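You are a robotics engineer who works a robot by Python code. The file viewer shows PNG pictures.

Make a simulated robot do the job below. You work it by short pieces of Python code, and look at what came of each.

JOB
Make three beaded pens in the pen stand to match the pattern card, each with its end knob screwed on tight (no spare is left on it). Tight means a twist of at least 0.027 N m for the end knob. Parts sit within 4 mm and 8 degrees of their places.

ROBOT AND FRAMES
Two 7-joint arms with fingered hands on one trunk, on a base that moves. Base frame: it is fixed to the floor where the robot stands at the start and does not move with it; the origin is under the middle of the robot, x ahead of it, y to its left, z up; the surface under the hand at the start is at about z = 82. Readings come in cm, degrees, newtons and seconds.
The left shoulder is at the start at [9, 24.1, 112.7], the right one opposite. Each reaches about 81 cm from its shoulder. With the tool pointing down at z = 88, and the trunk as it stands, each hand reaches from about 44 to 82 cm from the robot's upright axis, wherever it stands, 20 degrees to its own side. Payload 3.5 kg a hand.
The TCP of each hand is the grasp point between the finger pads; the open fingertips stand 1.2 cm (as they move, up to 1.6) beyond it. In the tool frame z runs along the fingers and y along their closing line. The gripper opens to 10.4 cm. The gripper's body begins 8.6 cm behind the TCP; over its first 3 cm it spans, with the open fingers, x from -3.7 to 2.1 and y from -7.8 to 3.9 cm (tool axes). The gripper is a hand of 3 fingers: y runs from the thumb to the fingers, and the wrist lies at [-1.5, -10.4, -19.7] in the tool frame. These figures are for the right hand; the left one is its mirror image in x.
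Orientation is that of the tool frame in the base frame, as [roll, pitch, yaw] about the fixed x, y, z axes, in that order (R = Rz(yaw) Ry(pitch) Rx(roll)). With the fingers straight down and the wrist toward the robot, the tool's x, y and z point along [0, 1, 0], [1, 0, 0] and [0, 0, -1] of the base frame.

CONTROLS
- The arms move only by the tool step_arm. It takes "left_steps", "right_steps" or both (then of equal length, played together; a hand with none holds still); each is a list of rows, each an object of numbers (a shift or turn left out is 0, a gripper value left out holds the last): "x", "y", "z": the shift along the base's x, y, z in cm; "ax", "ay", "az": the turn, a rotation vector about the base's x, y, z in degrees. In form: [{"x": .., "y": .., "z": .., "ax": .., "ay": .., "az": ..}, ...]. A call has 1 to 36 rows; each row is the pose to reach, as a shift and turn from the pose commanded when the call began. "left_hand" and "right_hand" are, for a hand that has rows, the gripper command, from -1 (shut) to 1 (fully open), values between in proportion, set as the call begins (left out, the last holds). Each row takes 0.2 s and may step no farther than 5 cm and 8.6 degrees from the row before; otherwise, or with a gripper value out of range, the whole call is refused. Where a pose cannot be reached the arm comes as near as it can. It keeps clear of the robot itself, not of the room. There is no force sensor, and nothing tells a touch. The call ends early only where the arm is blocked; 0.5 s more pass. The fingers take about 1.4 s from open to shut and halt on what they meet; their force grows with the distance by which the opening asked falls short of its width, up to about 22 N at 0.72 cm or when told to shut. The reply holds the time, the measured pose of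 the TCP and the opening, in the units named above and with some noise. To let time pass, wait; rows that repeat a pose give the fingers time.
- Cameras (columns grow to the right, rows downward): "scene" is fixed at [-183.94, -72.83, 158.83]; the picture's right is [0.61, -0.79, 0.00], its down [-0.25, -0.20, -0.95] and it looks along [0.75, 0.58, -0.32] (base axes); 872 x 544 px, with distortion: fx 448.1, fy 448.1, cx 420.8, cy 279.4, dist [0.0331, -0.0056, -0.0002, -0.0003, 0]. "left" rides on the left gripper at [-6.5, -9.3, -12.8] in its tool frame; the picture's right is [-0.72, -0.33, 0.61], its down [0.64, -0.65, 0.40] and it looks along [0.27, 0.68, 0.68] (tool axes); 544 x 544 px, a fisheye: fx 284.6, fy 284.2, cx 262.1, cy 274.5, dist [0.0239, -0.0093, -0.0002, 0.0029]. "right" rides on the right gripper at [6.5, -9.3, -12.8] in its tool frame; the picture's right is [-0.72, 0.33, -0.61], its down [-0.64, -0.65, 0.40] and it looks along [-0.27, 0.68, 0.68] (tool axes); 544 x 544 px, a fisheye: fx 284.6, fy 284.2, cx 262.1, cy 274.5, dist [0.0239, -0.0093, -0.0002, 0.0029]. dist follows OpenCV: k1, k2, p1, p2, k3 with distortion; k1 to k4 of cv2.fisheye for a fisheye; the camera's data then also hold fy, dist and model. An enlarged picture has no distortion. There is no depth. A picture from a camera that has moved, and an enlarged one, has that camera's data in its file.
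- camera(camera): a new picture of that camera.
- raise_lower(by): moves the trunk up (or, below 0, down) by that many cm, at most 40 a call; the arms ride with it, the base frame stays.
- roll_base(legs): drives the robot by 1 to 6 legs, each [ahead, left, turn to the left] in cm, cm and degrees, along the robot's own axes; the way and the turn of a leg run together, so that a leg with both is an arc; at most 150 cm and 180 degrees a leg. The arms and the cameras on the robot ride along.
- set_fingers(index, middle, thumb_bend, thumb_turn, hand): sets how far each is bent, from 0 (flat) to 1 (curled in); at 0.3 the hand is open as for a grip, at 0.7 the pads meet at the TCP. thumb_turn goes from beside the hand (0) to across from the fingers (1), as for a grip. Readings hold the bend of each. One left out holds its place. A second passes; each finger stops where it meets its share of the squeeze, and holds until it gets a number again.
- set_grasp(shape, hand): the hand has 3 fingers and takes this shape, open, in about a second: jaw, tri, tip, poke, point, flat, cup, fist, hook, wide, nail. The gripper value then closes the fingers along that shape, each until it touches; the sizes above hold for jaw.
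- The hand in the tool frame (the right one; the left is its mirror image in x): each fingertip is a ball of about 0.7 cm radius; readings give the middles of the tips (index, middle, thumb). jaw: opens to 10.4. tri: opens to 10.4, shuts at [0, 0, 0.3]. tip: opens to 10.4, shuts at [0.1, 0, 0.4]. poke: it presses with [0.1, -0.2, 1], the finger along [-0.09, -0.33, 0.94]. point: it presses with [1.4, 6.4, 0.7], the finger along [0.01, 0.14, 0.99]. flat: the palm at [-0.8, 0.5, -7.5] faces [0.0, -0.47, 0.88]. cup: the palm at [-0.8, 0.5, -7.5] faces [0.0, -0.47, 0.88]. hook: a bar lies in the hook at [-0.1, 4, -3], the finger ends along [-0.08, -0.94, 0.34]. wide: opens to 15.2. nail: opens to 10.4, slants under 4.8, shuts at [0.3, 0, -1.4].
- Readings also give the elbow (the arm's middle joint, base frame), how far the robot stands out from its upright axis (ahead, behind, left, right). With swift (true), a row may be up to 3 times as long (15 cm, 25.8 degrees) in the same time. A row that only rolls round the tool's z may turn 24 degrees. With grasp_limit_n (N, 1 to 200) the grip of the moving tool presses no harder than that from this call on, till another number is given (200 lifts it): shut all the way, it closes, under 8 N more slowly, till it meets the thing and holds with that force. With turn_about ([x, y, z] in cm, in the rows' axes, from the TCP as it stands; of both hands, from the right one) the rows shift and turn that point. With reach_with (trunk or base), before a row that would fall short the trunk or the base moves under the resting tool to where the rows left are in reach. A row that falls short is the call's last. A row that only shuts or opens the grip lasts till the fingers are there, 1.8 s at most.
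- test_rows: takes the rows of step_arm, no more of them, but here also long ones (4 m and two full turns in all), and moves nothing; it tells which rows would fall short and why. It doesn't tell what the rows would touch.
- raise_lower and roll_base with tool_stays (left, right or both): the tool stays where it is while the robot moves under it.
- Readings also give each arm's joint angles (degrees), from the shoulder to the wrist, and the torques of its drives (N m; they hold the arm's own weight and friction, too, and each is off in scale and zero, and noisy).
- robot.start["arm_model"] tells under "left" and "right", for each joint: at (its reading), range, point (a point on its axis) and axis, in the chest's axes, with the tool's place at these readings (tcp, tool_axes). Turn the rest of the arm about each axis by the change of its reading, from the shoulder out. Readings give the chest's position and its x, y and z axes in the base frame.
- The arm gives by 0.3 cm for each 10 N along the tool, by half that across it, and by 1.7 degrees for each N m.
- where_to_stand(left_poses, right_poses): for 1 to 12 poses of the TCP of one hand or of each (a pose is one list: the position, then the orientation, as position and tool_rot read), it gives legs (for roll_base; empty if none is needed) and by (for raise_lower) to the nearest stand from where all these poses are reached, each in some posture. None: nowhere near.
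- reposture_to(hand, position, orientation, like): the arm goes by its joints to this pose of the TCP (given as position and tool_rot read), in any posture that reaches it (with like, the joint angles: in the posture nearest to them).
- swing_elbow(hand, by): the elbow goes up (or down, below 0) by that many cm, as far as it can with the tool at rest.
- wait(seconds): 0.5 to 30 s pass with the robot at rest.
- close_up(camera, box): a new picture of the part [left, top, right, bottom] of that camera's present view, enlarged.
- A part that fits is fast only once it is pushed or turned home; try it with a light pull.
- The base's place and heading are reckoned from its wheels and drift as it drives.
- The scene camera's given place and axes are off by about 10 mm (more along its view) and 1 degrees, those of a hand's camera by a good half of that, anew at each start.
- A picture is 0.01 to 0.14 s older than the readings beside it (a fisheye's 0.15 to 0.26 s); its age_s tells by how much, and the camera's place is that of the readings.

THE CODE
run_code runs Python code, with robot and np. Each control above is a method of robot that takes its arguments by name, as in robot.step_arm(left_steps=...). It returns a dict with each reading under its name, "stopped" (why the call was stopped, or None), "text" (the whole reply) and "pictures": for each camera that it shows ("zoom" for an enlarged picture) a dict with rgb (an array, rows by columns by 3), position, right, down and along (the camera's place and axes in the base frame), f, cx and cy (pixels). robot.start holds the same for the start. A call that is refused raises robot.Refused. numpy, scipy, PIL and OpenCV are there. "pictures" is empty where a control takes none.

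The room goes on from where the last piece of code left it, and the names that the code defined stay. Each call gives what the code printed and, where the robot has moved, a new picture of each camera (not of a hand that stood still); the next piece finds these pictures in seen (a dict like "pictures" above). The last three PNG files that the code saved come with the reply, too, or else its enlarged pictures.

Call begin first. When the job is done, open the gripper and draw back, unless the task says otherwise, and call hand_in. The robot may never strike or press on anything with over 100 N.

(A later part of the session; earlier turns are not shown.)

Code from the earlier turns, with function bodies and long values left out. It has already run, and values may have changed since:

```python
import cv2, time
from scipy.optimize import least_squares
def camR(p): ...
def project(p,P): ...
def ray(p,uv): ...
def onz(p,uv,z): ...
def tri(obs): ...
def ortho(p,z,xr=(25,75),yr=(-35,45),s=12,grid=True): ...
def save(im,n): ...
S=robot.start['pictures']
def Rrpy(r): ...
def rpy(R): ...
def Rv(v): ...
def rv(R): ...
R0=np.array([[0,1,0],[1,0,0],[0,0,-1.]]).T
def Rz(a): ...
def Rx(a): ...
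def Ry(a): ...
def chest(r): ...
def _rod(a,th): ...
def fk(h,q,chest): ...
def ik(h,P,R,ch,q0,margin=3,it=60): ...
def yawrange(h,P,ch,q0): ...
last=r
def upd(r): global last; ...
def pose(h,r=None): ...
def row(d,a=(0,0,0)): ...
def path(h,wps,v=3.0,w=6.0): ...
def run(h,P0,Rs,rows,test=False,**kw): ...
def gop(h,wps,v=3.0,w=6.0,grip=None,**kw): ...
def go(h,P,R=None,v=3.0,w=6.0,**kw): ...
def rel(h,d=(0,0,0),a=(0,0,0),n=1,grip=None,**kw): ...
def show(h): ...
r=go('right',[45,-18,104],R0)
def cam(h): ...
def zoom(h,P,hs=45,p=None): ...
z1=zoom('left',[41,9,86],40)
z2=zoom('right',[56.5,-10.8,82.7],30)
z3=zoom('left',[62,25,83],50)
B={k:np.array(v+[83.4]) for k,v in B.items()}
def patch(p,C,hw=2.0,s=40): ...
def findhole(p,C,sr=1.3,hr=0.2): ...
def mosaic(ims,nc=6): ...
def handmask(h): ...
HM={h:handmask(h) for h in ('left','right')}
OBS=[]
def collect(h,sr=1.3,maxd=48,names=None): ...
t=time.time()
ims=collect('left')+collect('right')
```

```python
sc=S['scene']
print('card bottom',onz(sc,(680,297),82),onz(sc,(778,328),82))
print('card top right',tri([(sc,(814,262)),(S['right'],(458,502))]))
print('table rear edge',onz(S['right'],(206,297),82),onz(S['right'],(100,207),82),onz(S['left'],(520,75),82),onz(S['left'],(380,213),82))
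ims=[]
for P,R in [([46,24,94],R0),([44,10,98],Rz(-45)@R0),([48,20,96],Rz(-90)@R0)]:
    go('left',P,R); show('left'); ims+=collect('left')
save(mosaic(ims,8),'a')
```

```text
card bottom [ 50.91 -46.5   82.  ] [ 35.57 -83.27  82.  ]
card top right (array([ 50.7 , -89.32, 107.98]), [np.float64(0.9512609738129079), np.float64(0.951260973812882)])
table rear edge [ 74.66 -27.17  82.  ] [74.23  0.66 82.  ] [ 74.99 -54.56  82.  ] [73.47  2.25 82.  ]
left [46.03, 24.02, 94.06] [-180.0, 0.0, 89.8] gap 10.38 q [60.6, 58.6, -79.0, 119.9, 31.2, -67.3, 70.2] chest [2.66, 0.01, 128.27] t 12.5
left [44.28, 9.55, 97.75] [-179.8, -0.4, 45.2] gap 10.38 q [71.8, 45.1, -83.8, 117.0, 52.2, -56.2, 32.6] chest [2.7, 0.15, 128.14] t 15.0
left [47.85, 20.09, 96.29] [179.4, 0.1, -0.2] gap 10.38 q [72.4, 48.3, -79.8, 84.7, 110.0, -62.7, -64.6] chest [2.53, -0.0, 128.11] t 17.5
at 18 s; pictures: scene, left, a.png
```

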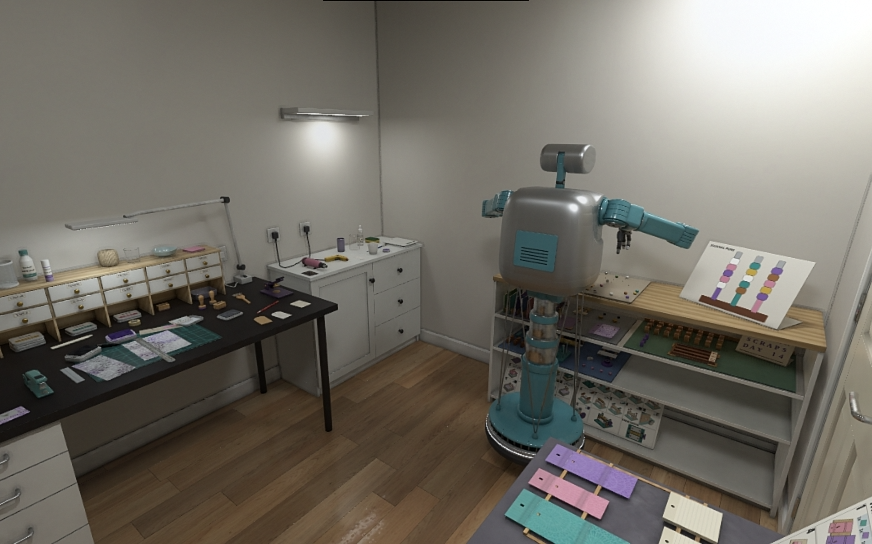

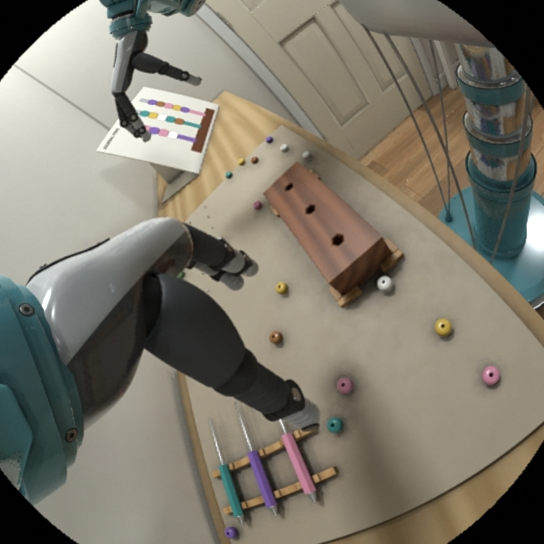

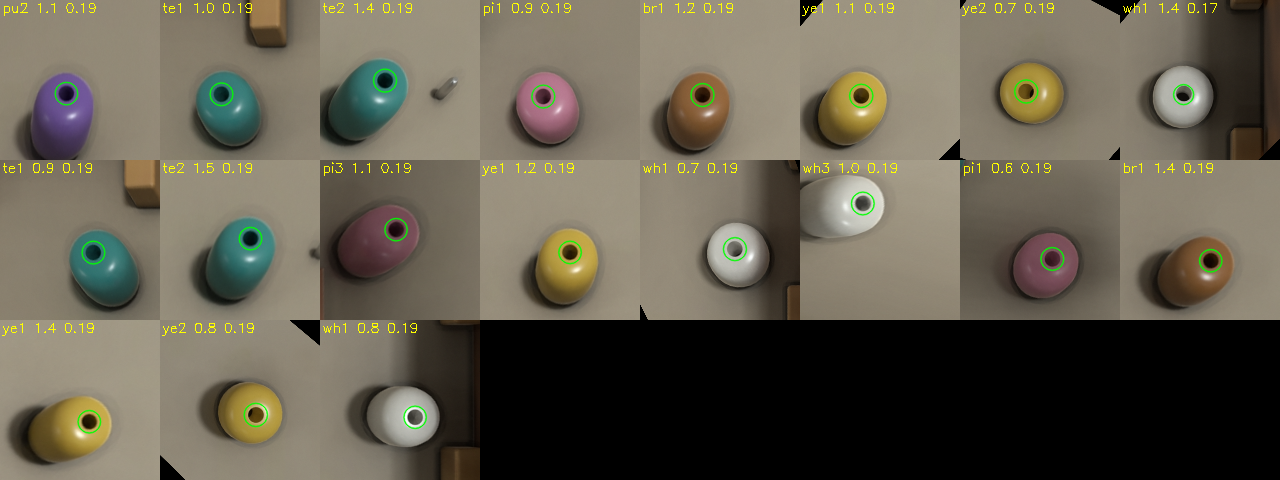

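```python
ims=[]
for P,R in [([46,14,96],Rz(-130)@R0),([50,22,100],Rz(-70)@Ry(25)@R0),([46,16,98],Ry(30)@R0),([48,24,96],Rz(35)@Ry(15)@R0),([52,14,96],Rx(-25)@R0)]:
    go('left',P,R); show('left'); ims+=collect('left'); show('left')
go('left',[45,30,105],R0)
save(mosaic(ims,8),'a')
```

```text
left [46.09, 14.27, 96.0] [-179.8, 0.0, -40.2] gap 10.38 q [76.1, 30.0, -82.2, 70.1, 112.6, -85.0, -94.2] chest [2.73, -0.01, 128.06] t 19.9
left [46.09, 14.27, 95.98] [-179.8, 0.0, -40.1] gap 10.38 q [76.1, 30.0, -82.2, 70.1, 112.6, -84.9, -94.1] chest [2.73, -0.01, 128.06] t 20.4
left [49.85, 22.02, 99.93] [-154.9, 0.1, 20.1] gap 10.38 q [88.7, 40.2, -92.2, 85.4, 91.4, -73.1, -25.3] chest [2.74, -0.02, 128.01] t 23.1
left [49.86, 22.0, 99.93] [-154.9, 0.1, 20.0] gap 10.38 q [88.7, 40.1, -92.2, 85.4, 91.4, -73.1, -25.4] chest [2.74, -0.02, 128.01] t 23.6
left [46.14, 16.06, 98.1] [-150.4, 0.0, 90.5] gap 10.38 q [88.7, 36.7, -96.2, 95.7, 78.1, -77.4, 61.3] chest [2.73, -0.02, 128.05] t 26.4
left [46.13, 16.06, 98.1] [-150.2, 0.1, 90.2] gap 10.38 q [88.7, 36.7, -96.2, 95.7, 78.1, -77.4, 61.1] chest [2.73, -0.02, 128.05] t 26.9
left [47.82, 23.96, 96.04] [-164.9, 0.2, 125.1] gap 10.38 q [86.3, 47.4, -99.1, 105.6, 58.4, -79.7, 99.4] chest [2.73, -0.02, 128.09] t 28.7
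left [47.82, 23.94, 96.06] [-164.8, 0.1, 125.1] gap 10.38 q [86.3, 47.4, -99.1, 105.6, 58.4, -79.7, 99.3] chest [2.72, -0.02, 128.09] t 29.2
left [52.12, 14.12, 95.77] [180.0, 24.4, 89.9] gap 10.38 q [78.3, 49.0, -97.8, 104.9, 41.3, -39.4, 86.4] chest [2.74, -0.02, 128.09] t 31.2
left [52.09, 14.12, 95.78] [-179.9, 24.5, 90.0] gap 10.38 q [78.2, 49.0, -97.7, 105.0, 41.3, -39.4, 86.6] chest [2.73, -0.02, 128.09] t 31.7
at 34 s; pictures: scene, left, a.png
```

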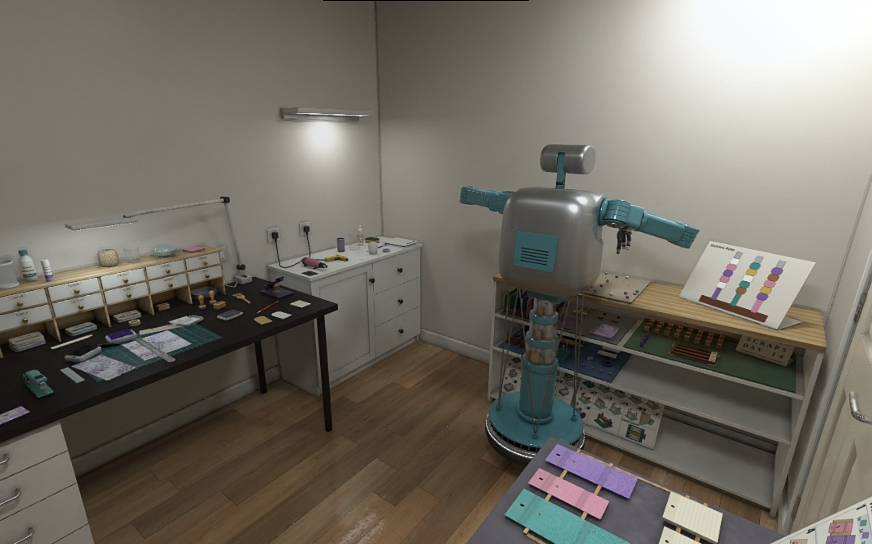

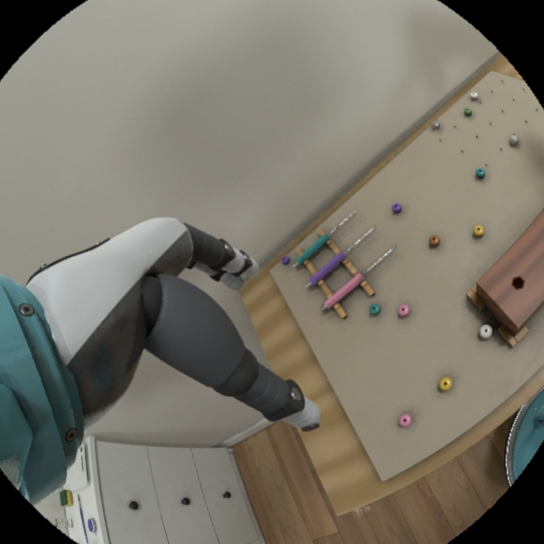

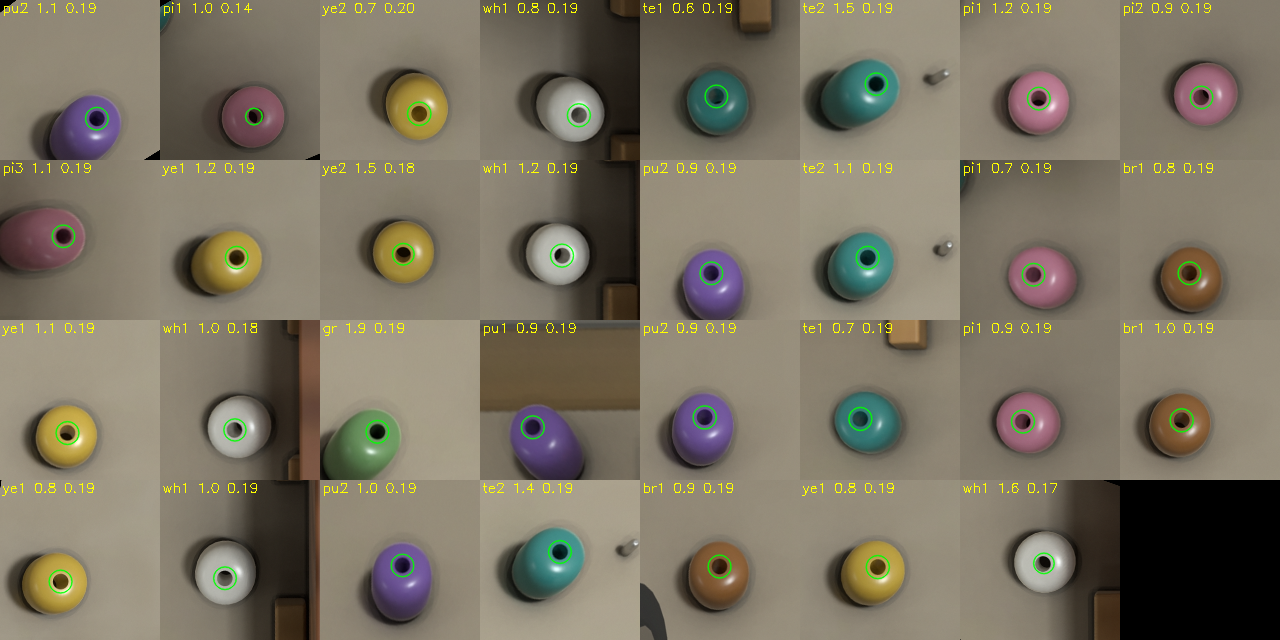

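```python
ims=[]
for P,R in [([46,-20,95],R0),([44,-8,98],Rz(45)@R0),([48,-16,96],Rz(90)@R0),([46,-10,96],Rz(130)@R0),([50,-16,100],Rz(70)@Ry(25)@R0),([48,-12,98],Ry(30)@R0),([48,-18,96],Rz(-35)@Ry(15)@R0),([54,-10,96],Rx(25)@R0)]:
    go('right',P,R); show('right'); ims+=collect('right'); 
go('right',[45,-25,105],R0)
save(mosaic(ims,8),'a')
```

```text
right [45.89, -19.8, 95.19] [-179.9, 0.0, 90.0] gap 10.38 q [56.0, 51.1, -71.3, 121.3, 29.7, -77.0, 69.4] chest [2.67, 0.0, 127.97] t 34.9
right [44.33, -8.21, 98.06] [180.0, 0.1, 135.3] gap 10.38 q [66.6, 42.2, -77.3, 116.2, 51.3, -60.2, 30.2] chest [2.61, 0.06, 128.34] t 37.5
right [47.7, -16.09, 95.9] [179.8, 0.0, -179.9] gap 10.38 q [68.2, 43.2, -74.0, 86.0, 102.4, -63.6, -57.6] chest [2.64, 0.06, 128.34] t 40.0
right [46.05, -9.8, 96.13] [-179.8, -0.1, -140.1] gap 10.38 q [73.6, 23.8, -77.2, 68.0, 107.9, -85.7, -89.7] chest [2.73, 0.03, 128.02] t 42.3
right [50.23, -16.17, 99.74] [-155.0, 0.0, 160.1] gap 10.38 q [84.7, 31.8, -86.6, 82.7, 86.2, -76.1, -19.7] chest [2.66, 0.07, 128.18] t 45.5
right [47.97, -12.25, 97.82] [-149.8, -0.1, 90.1] gap 10.38 q [83.1, 28.4, -88.3, 86.7, 74.6, -82.2, 58.9] chest [2.68, 0.08, 128.13] t 48.8
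right [48.09, -17.88, 95.97] [-165.2, -0.2, 54.7] gap 10.38 q [80.9, 38.0, -91.9, 103.8, 55.5, -87.6, 104.1] chest [2.66, -0.0, 127.98] t 51.1
right [53.85, -9.96, 96.22] [-179.9, -24.7, 89.8] gap 10.38 q [74.2, 41.5, -90.4, 100.4, 41.9, -45.0, 84.3] chest [2.58, -0.06, 128.11] t 53.6
at 56 s; pictures: scene, right, a.png
```

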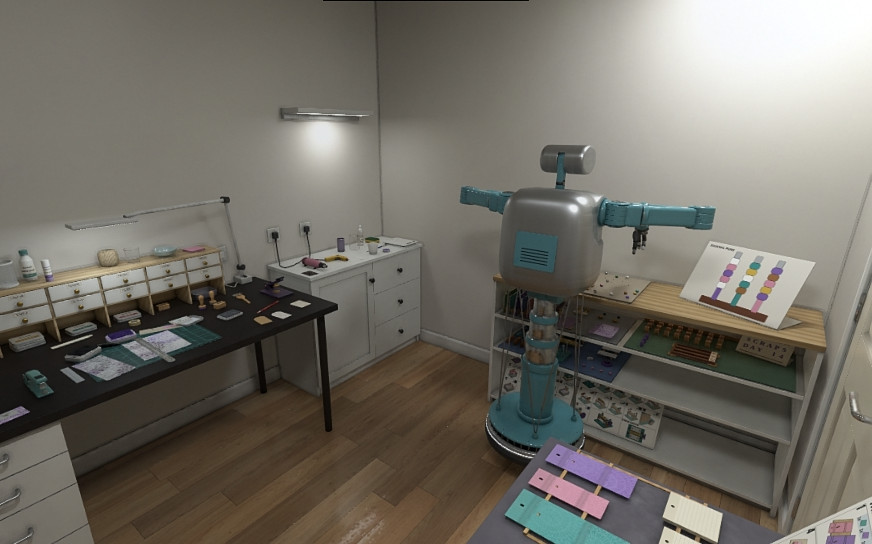

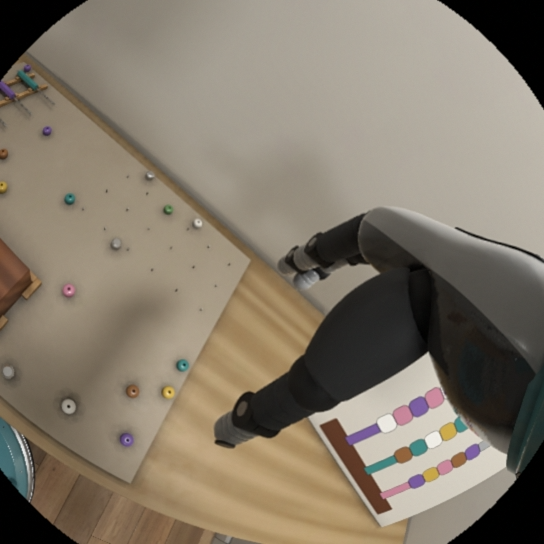

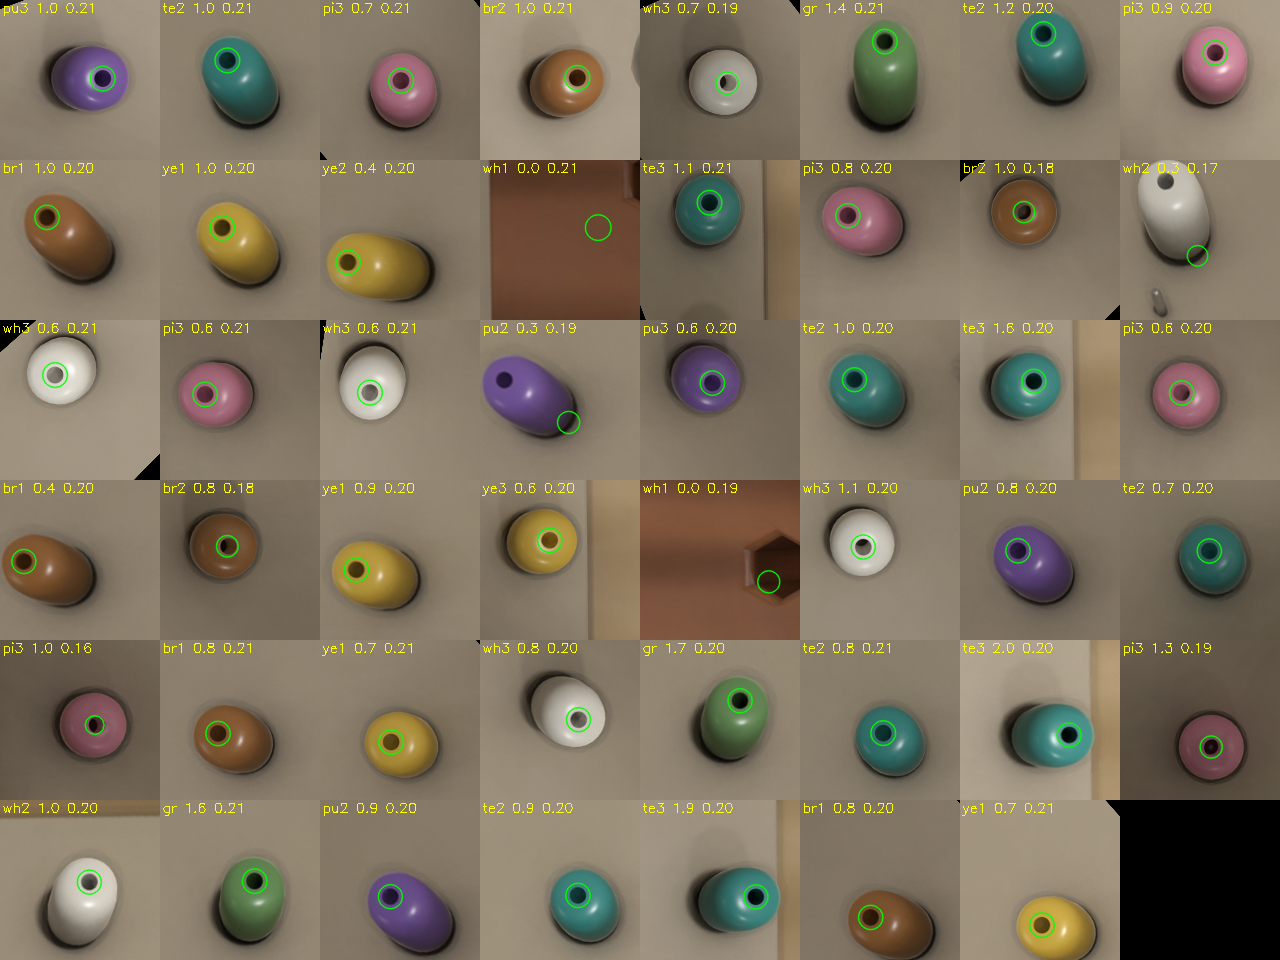

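```python
ob=[o for o in OBS if o['rad']>0.183]
names=sorted(set(o['k'] for o in ob)); print(len(ob),names)
def fit(ob,perview=False,scale=False):
    views=sorted(set((o['h'],o['view']) for o in ob)); nb=len(names)
    def unpack(x): return {'left':x[0:6],'right':x[6:12]},x[12],x[13:15],x[15:15+2*nb].reshape(-1,2),x[15+2*nb:].reshape(-1,6)
    def res(x,raw=False):
        c,z,fs,XY,V=unpack(x); out=[]
        for o in ob:
            cc=c[o['h']]; pos=o['pos']+o['Rc'].T@cc[:3]; dc=o['dc'].copy()
            if scale:
                dc[:2]*=1+fs[int(o['h']=='right')]/100; dc/=np.linalg.norm(dc)
            d=o['Rc'].T@cv2.Rodrigues(np.radians(cc[3:]))[0]@dc
            if perview:
                v=V[views.index((o['h'],o['view']))]; pos=pos+v[:3]; d=cv2.Rodrigues(np.radians(v[3:]))[0]@d
            X=np.r_[XY[names.index(o['k'])],z]; out.append(np.cross(X-pos,d))
        out=np.array(out)
        if raw: return out
        return np.r_[out.ravel()/0.01,(V/[.08,.08,.08,.15,.15,.15]).ravel(),fs/1]
    x0=np.r_[np.zeros(12),83.4,0,0,np.array([B[k][:2] for k in names]).ravel(),np.zeros(6*len(views) if perview else 0)]
    s=least_squares(res,x0,loss='soft_l1'); e=np.linalg.norm(res(s.x,True),axis=1)
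    print('rms',np.sqrt((e**2).mean()).round(4),'med',np.median(e).round(4),'max',e.max().round(3))
    return unpack(s.x),views,e
for pv,scl in ((False,False),(False,True),(True,False),(True,True)):
    (c,z,fs,XY,V),views,e=fit(ob,pv,scl); print(c,z,fs)
    if pv:
        for v,x in zip(views,V): print(v,x)
```

```text
97 ['br1', 'br2', 'gr', 'pi1', 'pi2', 'pi3', 'pu1', 'pu2', 'pu3', 'te1', 'te2', 'te3', 'wh1', 'wh2', 'wh3', 'ye1', 'ye2', 'ye3']
rms 0.1058 med 0.0598 max 0.305
{'left': array([-0.04, -0.46, -1.13, -0.4 , -0.14,  0.44]), 'right': array([-0.71,  0.13,  0.79,  0.17, -0.01,  0.71])} 83.9476788797616 [-0.  0.]
rms 0.1054 med 0.065 max 0.3
{'left': array([-0.05, -0.47, -1.17, -0.41, -0.13,  0.44]), 'right': array([-0.68,  0.14,  0.66,  0.19, -0.07,  0.7 ])} 83.9441994117711 [-0.16 -0.57]
rms 0.0024 med 0.0017 max 0.01
{'left': array([ 0.08, -0.36, -1.12, -0.32, -0.35,  0.36]), 'right': array([-0.69, -0.22,  0.69, -0.32, -0.03,  0.38])} 83.91441509614491 [0. 0.]
('left', 10.8) [-0.01  0.01 -0.    0.03 -0.02 -0.03]
('left', 13.0) [ 0.05 -0.01  0.05 -0.06 -0.04  0.02]
('left', 15.5) [-0.05  0.1   0.03  0.01  0.01 -0.08]
('left', 18.0) [-0.06 -0.02  0.01 -0.06  0.06  0.04]
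('left', 20.4) [-0.01 -0.05 -0.03 -0.03  0.02  0.01]
('left', 23.6) [-0.01  0.02 -0.    0.03  0.08  0.04]
('left', 26.9) [ 0.09 -0.03  0.01  0.1  -0.04  0.01]
('left', 29.2) [-0.07  0.04 -0.03  0.06  0.1  -0.01]
('left', 31.7) [-0.03 -0.05 -0.02 -0.01  0.07 -0.07]
('right', 11.3) [ 0.09  0.07 -0.07  0.05 -0.05 -0.06]
('right', 35.4) [-0.02 -0.04 -0.1  -0.05  0.04  0.03]
('right', 38.0) [-0.03  0.06 -0.08 -0.03  0.06  0.04]
('right', 40.5) [-0.11 -0.01 -0.   -0.01  0.16 -0.05]
('right', 42.8) [ 0.05  0.    0.04  0.02 -0.06 -0.02]
('right', 46.0) [ 0.05 -0.02  0.07 -0.01 -0.05  0.02]
('right', 49.3) [ 0.   -0.01  0.05 -0.01 -0.02  0.01]
('right', 51.6) [-0.02  0.03  0.12  0.11 -0.    0.04]
('right', 54.1) [ 0.18 -0.06 -0.03 -0.07 -0.11 -0.05]
rms 0.0024 med 0.0017 max 0.01
{'left': array([ 0.08, -0.36, -1.11, -0.32, -0.35,  0.35]), 'right': array([-0.69, -0.22,  0.7 , -0.32, -0.03,  0.38])} 83.91693699198605 [0.03 0.03]
('left', 10.8) [-0.01  0.01 -0.    0.03 -0.02 -0.03]
('left', 13.0) [ 0.05 -0.01  0.05 -0.06 -0.04  0.02]
('left', 15.5) [-0.05  0.1   0.03  0.01  0.   -0.08]
('left', 18.0) [-0.06 -0.02  0.01 -0.06  0.06  0.04]
('left', 20.4) [-0.01 -0.05 -0.03 -0.03  0.02  0.01]
('left', 23.6) [-0.01  0.02 -0.01  0.04  0.08  0.04]
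('left', 26.9) [ 0.09 -0.02  0.01  0.09 -0.04  0.01]
('left', 29.2) [-0.07  0.04 -0.03  0.06  0.1  -0.  ]
('left', 31.7) [-0.03 -0.05 -0.02 -0.01  0.07 -0.08]
('right', 11.3) [ 0.09  0.07 -0.07  0.05 -0.05 -0.06]
('right', 35.4) [-0.02 -0.04 -0.1  -0.05  0.04  0.03]
('right', 38.0) [-0.03  0.06 -0.08 -0.03  0.06  0.03]
('right', 40.5) [-0.11 -0.01 -0.   -0.01  0.15 -0.05]
('right', 42.8) [ 0.05  0.    0.04  0.02 -0.06 -0.02]
('right', 46.0) [ 0.05 -0.02  0.07 -0.01 -0.05  0.02]
('right', 49.3) [ 0.   -0.01  0.05 -0.01 -0.02  0.01]
('right', 51.6) [-0.02  0.03  0.12  0.11 -0.    0.04]
('right', 54.1) [ 0.18 -0.06 -0.03 -0.08 -0.11 -0.05]
at 56 s; pictures: none, as the robot has not moved
```

```python
(c,zB,fs,XY,V),views,e=fit(ob,True,False)
CAL={h:c[h].copy() for h in c}
for k,xy in zip(names,XY): B[k]=np.r_[xy,zB]
print({k:v.round(2).tolist() for k,v in B.items()})
CORR={'left':np.zeros(6),'right':np.zeros(6)}
def fix(p,h,corr=None):
    q=dict(p); Rc=camR(p); U,_,Vt=np.linalg.svd(Rc); Rc=U@Vt; cc=CAL[h]
    pos=p['position']+Rc.T@cc[:3]; Rw=Rc.T@Rv(cc[3:])
    if corr is not None: pos=pos+corr[:3]; Rw=Rv(corr[3:])@Rw
    q['position']=pos; q['right'],q['down'],q['along']=Rw.T; q['h']=h
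    return q
def cam(h,corr=None): return fix(robot.camera(camera=h)['pictures'][h],h,corr)
def zoom(h,P,hs=45,p=None,corr=None):
    p=p or cam(h,corr); u,v=project(p,np.array(P,float))
    u=min(max(u,hs),544-hs); v=min(max(v,hs),544-hs)
    return fix(robot.close_up(camera=h,box=[int(u-hs),int(v-hs),int(u+hs),int(v+hs)])['pictures']['zoom'],h,corr)
def pnp(h,nmax=6,maxd=50,verbose=True):
    p=cam(h); cand=[]
    for k,C in B.items():
        u,v=project(p,C); d=C-p['position']; D=np.linalg.norm(d)
        if not(30<u<514 and 30<v<514) or np.hypot(u-262,v-274)>255 or HM[h][int(v),int(u)] or D>maxd or -d[2]/D<0.45: continue
        cand.append((D,k))
    ob=[]
    for D,k in sorted(cand):
        z=zoom(h,B[k],max(22,int(285*2.3/D)),p); X,sc,rad,im=findhole(z,B[k],0.5)
        if sc>0.45 and 0.185<rad<0.215: d=X-z['position']; ob.append((k,d/np.linalg.norm(d)))
        if len(ob)>=nmax: break
    def res(v): return np.r_[np.array([np.cross(B[k]-p['position']-v[:3],Rv(v[3:])@d) for k,d in ob]).ravel()/0.004,v/[.1,.1,.1,.1,.1,.1]]
    s=least_squares(res,np.zeros(6),loss='soft_l1')
    if verbose: print('pnp',h,[k for k,d in ob],s.x,'maxres',(np.abs(s.fun[:-6]).max()*0.004).round(3) if ob else None)
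    return s.x
def settle(t=0.5): return upd(robot.wait(seconds=t))
go('left',[46,14,99],Rz(-50)@Ry(10)@R0); settle(); cl=pnp('left')
go('right',[46,-12,99],Rz(50)@Ry(10)@R0); settle(); cl=pnp('left'); cr=pnp('right')
pl=cam('left',cl); pr=cam('right',cr)
ZL=[zoom('left',[42,y,87],30,pl,cl) for y in (9.7,2.9,-3.8)]
ZR=[zoom('right',[42,y,87],30,pr,cr) for y in (9.7,2.9,-3.8)]
save(mosaic([z['rgb'] for z in ZL+ZR],3),'a')
```

```text
rms 0.0024 med 0.0017 max 0.01
{'pu1': [69.7, 32.08, 83.91], 'pu2': [62.07, 12.55, 83.91], 'pu3': [36.74, -25.33, 83.91], 'te1': [51.68, 25.06, 83.91], 'te2': [56.16, -0.83, 83.91], 'te3': [48.28, -26.8, 83.91], 'pi1': [48.86, 22.15, 83.91], 'pi2': [37.42, 29.52, 83.91], 'pi3': [46.69, -10.2, 83.91], 'br1': [53.53, 12.62, 83.91], 'br2': [41.95, -23.17, 83.91], 'ye1': [49.95, 7.29, 83.91], 'ye2': [38.2, 23.38, 83.91], 'ye3': [44.28, -26.86, 83.91], 'wh1': [39.88, 16.0, 83.91], 'wh2': [68.63, -16.88, 83.91], 'wh3': [36.22, -18.1, 83.91], 'gr': [66.81, -11.95, 83.91]}
pnp left ['ye2', 'ye1', 'br1', 'te2', 'pi3', 'pu1'] [-0.06  0.06  0.07  0.06 -0.   -0.07] maxres 0.001
pnp left ['ye2', 'ye1', 'br1', 'te2', 'pi3', 'wh3'] [-0.07  0.1   0.07  0.04 -0.05 -0.05] maxres 0.005
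pnp right ['br2', 'ye3', 'te3', 'te2', 'ye1', 'br1'] [-0.04 -0.    0.07 -0.04 -0.02 -0.09] maxres 0.003
at 62 s; pictures: scene, right, left, a.png
```

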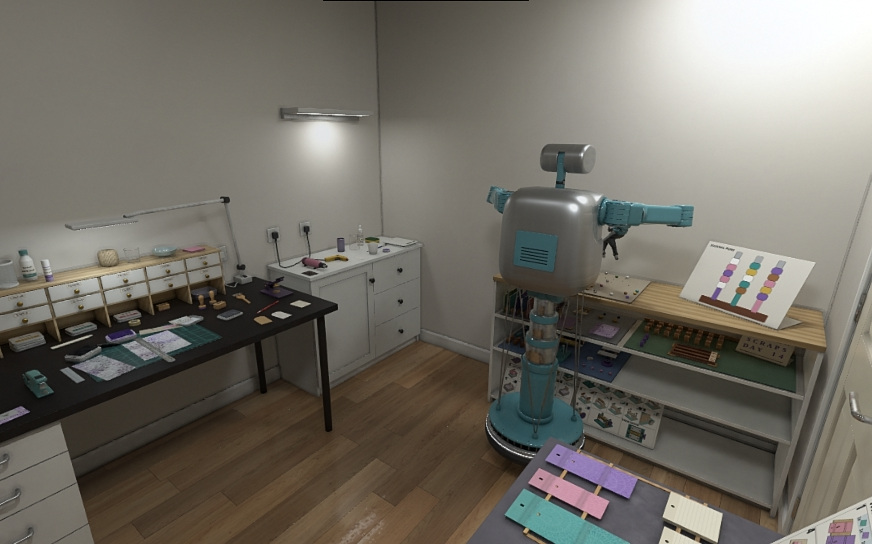

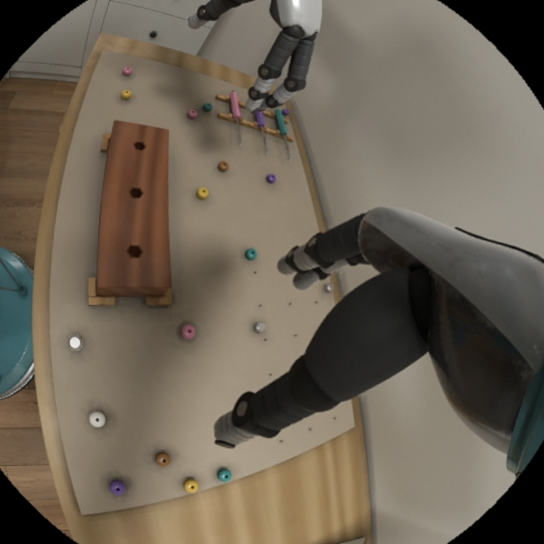

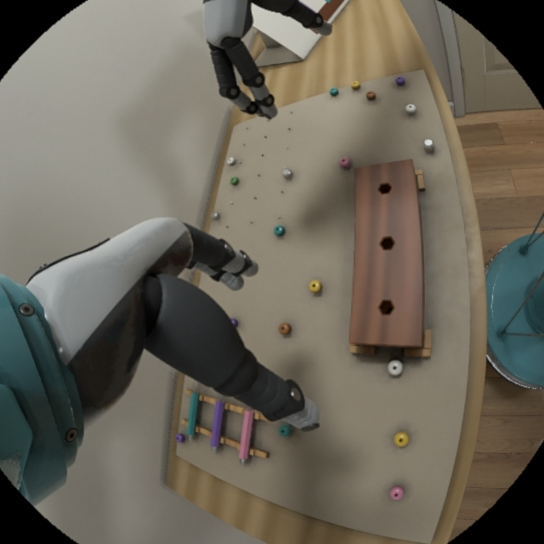

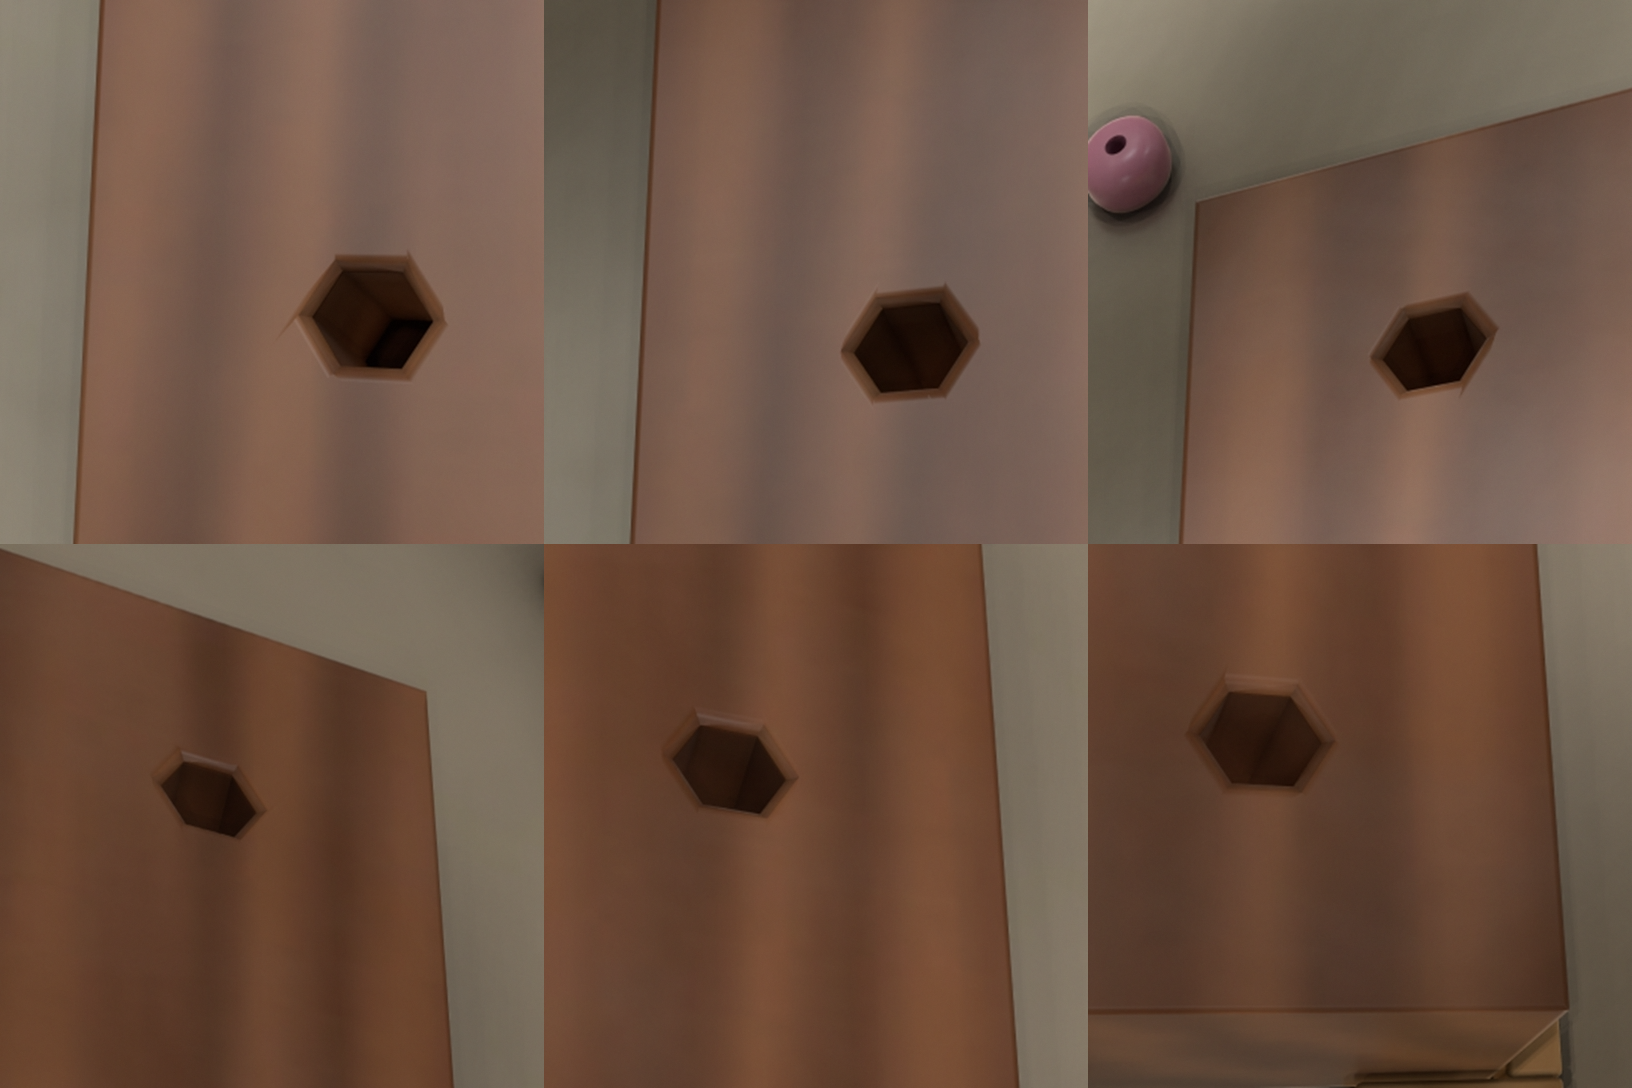

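```python
# inner hexagon corners: order +x, (+x,-y), (-x,-y), -x, (-x,+y), (+x,+y)
Lp=[[(312,317),(343,269),(404,270),(433,320),(403,369),(341,366)],
    [(854,352),(882,305),(941,301),(968,342),(941,388),(881,393)],
    [(1382,358),(1409,316),(1462,306),(1486,337),(1460,381),(1406,390)]]
Rp=[[(255,811),(236,837),(186,823),(162,786),(183,762),(232,775)],
    [(785,778),(762,813),(702,805),(673,760),(698,725),(757,733)],
    [(1322,742),(1294,786),(1230,783),(1200,736),(1228,692),(1292,696)]]
HO=[]
for i in range(3):
    X=[]
    for a,b in zip(Lp[i],Rp[i]):
        x,e=tri([(ZL[i],(a[0]-544*i,a[1])),(ZR[i],(b[0]-544*i,b[1]-544))]); X.append(x)
    X=np.array(X); m=X.mean(0); HO.append(m); print(m,np.linalg.norm((X-m)[:,:2],axis=1),np.degrees(np.arctan2(*(X-m)[:,[1,0]].T)),X[:,2])
print('corner',tri([(ZL[2],(1197-1088,203)),(ZR[2],(1567-1088,1010-544))]))
save(np.vstack([ortho(pl,86.5,(33,50),(-12,20),30),ortho(pr,86.5,(33,50),(-12,20),30)]),'a')
```

```text
[40.69 10.31 86.8 ] [0.68 0.71 0.71 0.68 0.7  0.7 ] [   1.08  -59.59 -119.96 -179.4   120.42   60.28] [86.81 86.82 86.83 86.8  86.76 86.79]
[40.7   3.8  86.81] [0.69 0.72 0.71 0.68 0.71 0.71] [   0.66  -59.58 -119.72 -179.6   121.35   60.88] [86.83 86.86 86.8  86.79 86.78 86.83]
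[40.73 -2.71 86.81] [0.69 0.7  0.7  0.68 0.7  0.7 ] [   0.43  -60.34 -121.32 -179.1   120.2    58.94] [86.83 86.83 86.81 86.8  86.78 86.81]
corner (array([44.24, -6.2 , 86.85]), [np.float64(0.005100415425650206), np.float64(0.005100415425653738)])
at 62 s; pictures: a.png
```

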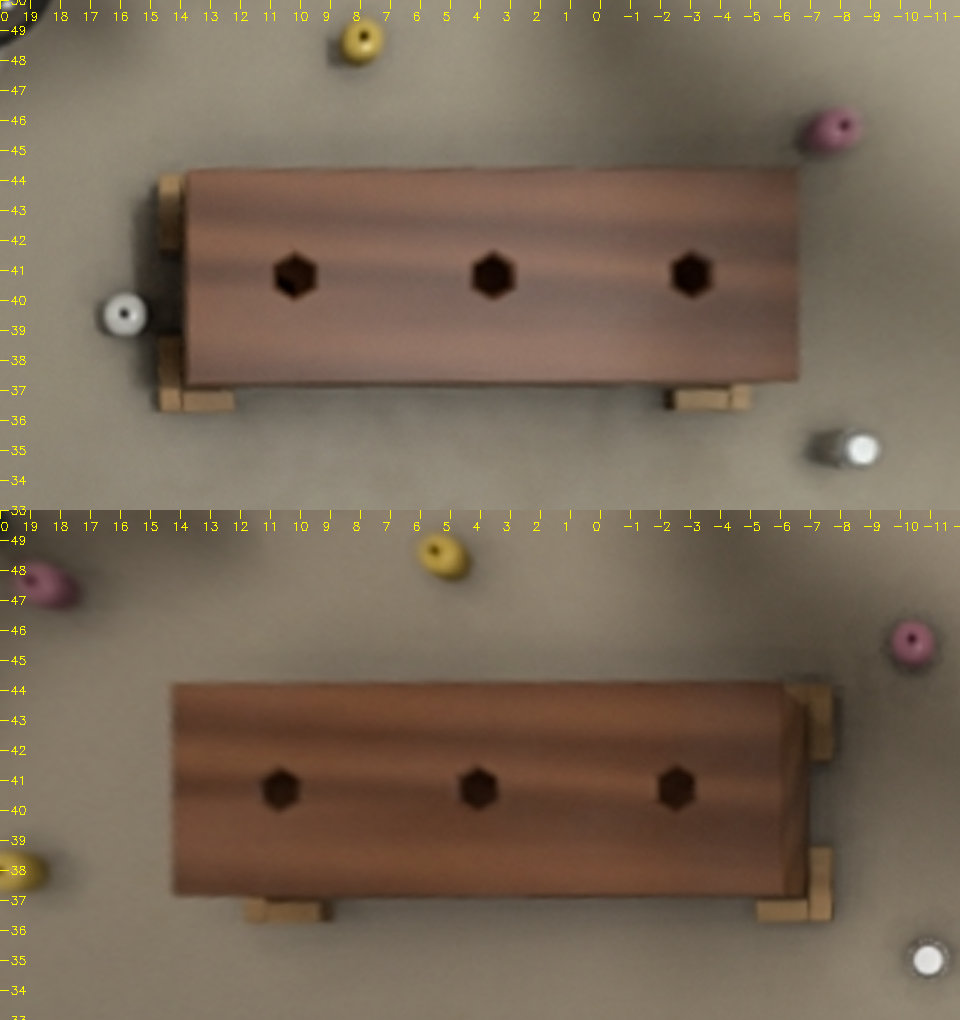

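```python
go('right',[45,-22,105],R0)
PV=[]
for P,R in [([56,30,96],Ry(15)@R0),([55,26,97],Rz(-80)@Ry(20)@R0)]:
    go('left',P,R); settle(); show('left'); c=pnp('left'); p=cam('left',c)
    PV.append((p,[zoom('left',[x,26.5,84],48,p,c) for x in (57.2,62.2,67.3)]))
save(mosaic([z['rgb'] for p,zs in PV for z in zs],3),'a')
```

```text
left [56.01, 29.87, 96.03] [-164.8, -0.1, 89.8] gap 10.38 q [90.7, 46.3, -104.5, 80.2, 75.8, -55.4, 40.5] chest [2.59, 0.0, 128.4] t 66.6
pnp left ['pi1', 'br1', 'pu2'] [ 0.15 -0.   -0.02  0.01 -0.1   0.03] maxres 0.002
left [55.17, 26.05, 97.08] [-160.4, 0.2, 10.0] gap 10.38 q [87.1, 36.2, -94.6, 63.4, 103.3, -69.5, -56.3] chest [2.66, -0.07, 127.97] t 70.4
pnp left ['te1', 'pi1', 'pi2', 'ye2', 'wh1', 'br1'] [ 0.13 -0.14 -0.02  0.06 -0.03  0.01] maxres 0.006
at 70 s; pictures: scene, right, left, a.png
```

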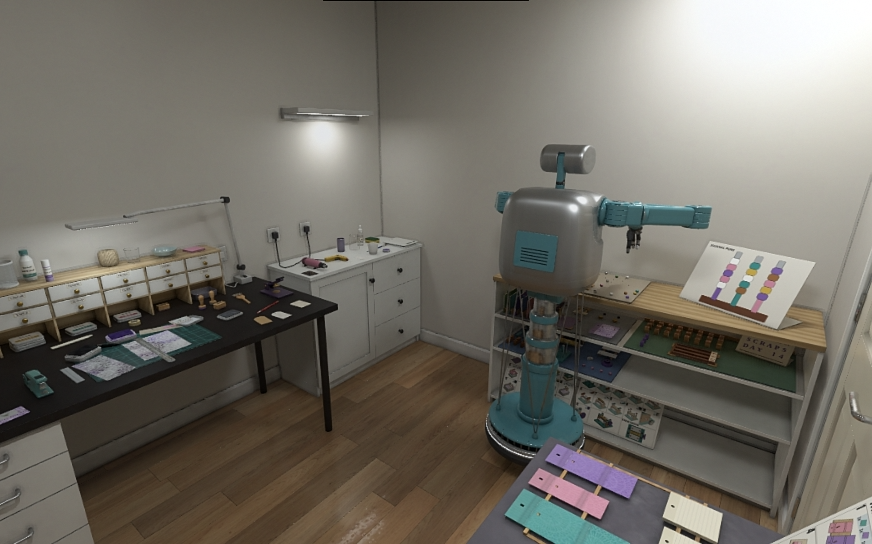

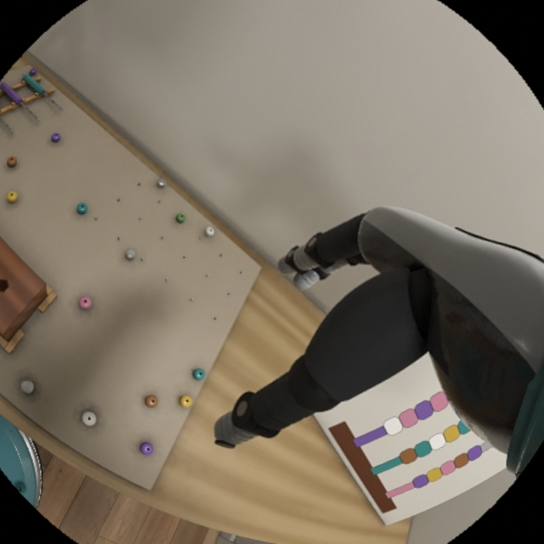

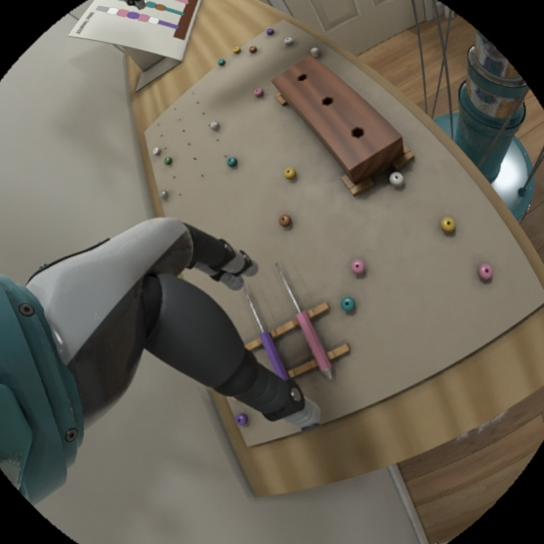

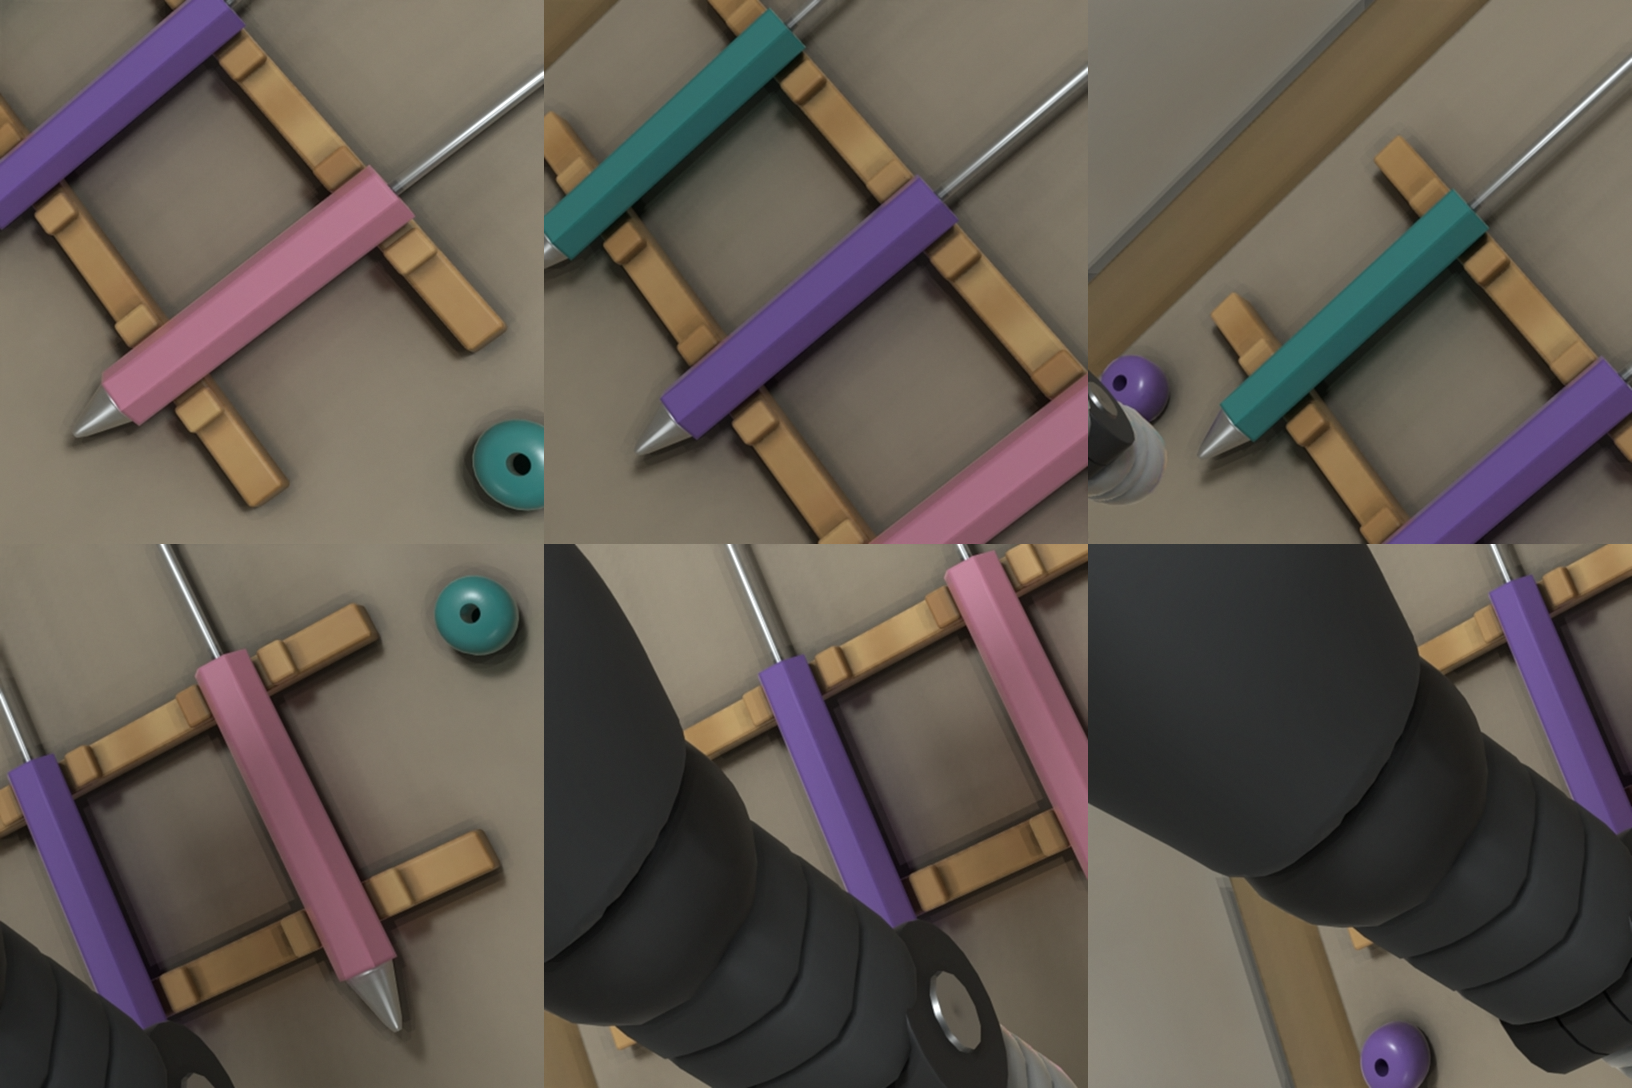

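```python
za,zb=PV[0][1][0],PV[1][1][0]
X,e=tri([(za,(75,435)),(zb,(399,1029-544))]); print('tip',X,e)
print('rail end',tri([(za,(500,322)),(zb,(357,604-544))]), tri([(za,(470,346)),(zb,(373,640-544))]))
zp=X[2]
p=PV[1][0]; zr=zoom('left',[57,19,zp],45,p,c)
save(np.vstack([ortho(za,zp,(53,61),(20,34),70),ortho(zb,zp,(53,61),(20,34),70)]),'a')
save(np.vstack([ortho(PV[0][1][1],zp,(58,66),(20,34),70),ortho(PV[0][1][2],zp,(63,71),(20,34),70)]),'b')
save(ortho(zr,zp,(53,64),(13,25),70),'c')
```

```text
tip [56.63 31.4  84.09] [np.float64(0.0003884555979326807), np.float64(0.00038845559790367455)]
rail end (array([53.79, 23.71, 83.08]), [np.float64(0.0477811644608043), np.float64(0.04778116446081445)]) (array([53.86, 24.44, 82.7 ]), [np.float64(0.01751597665107543), np.float64(0.01751597665105423)])
at 70 s; pictures: a.png, b.png, c.png
```

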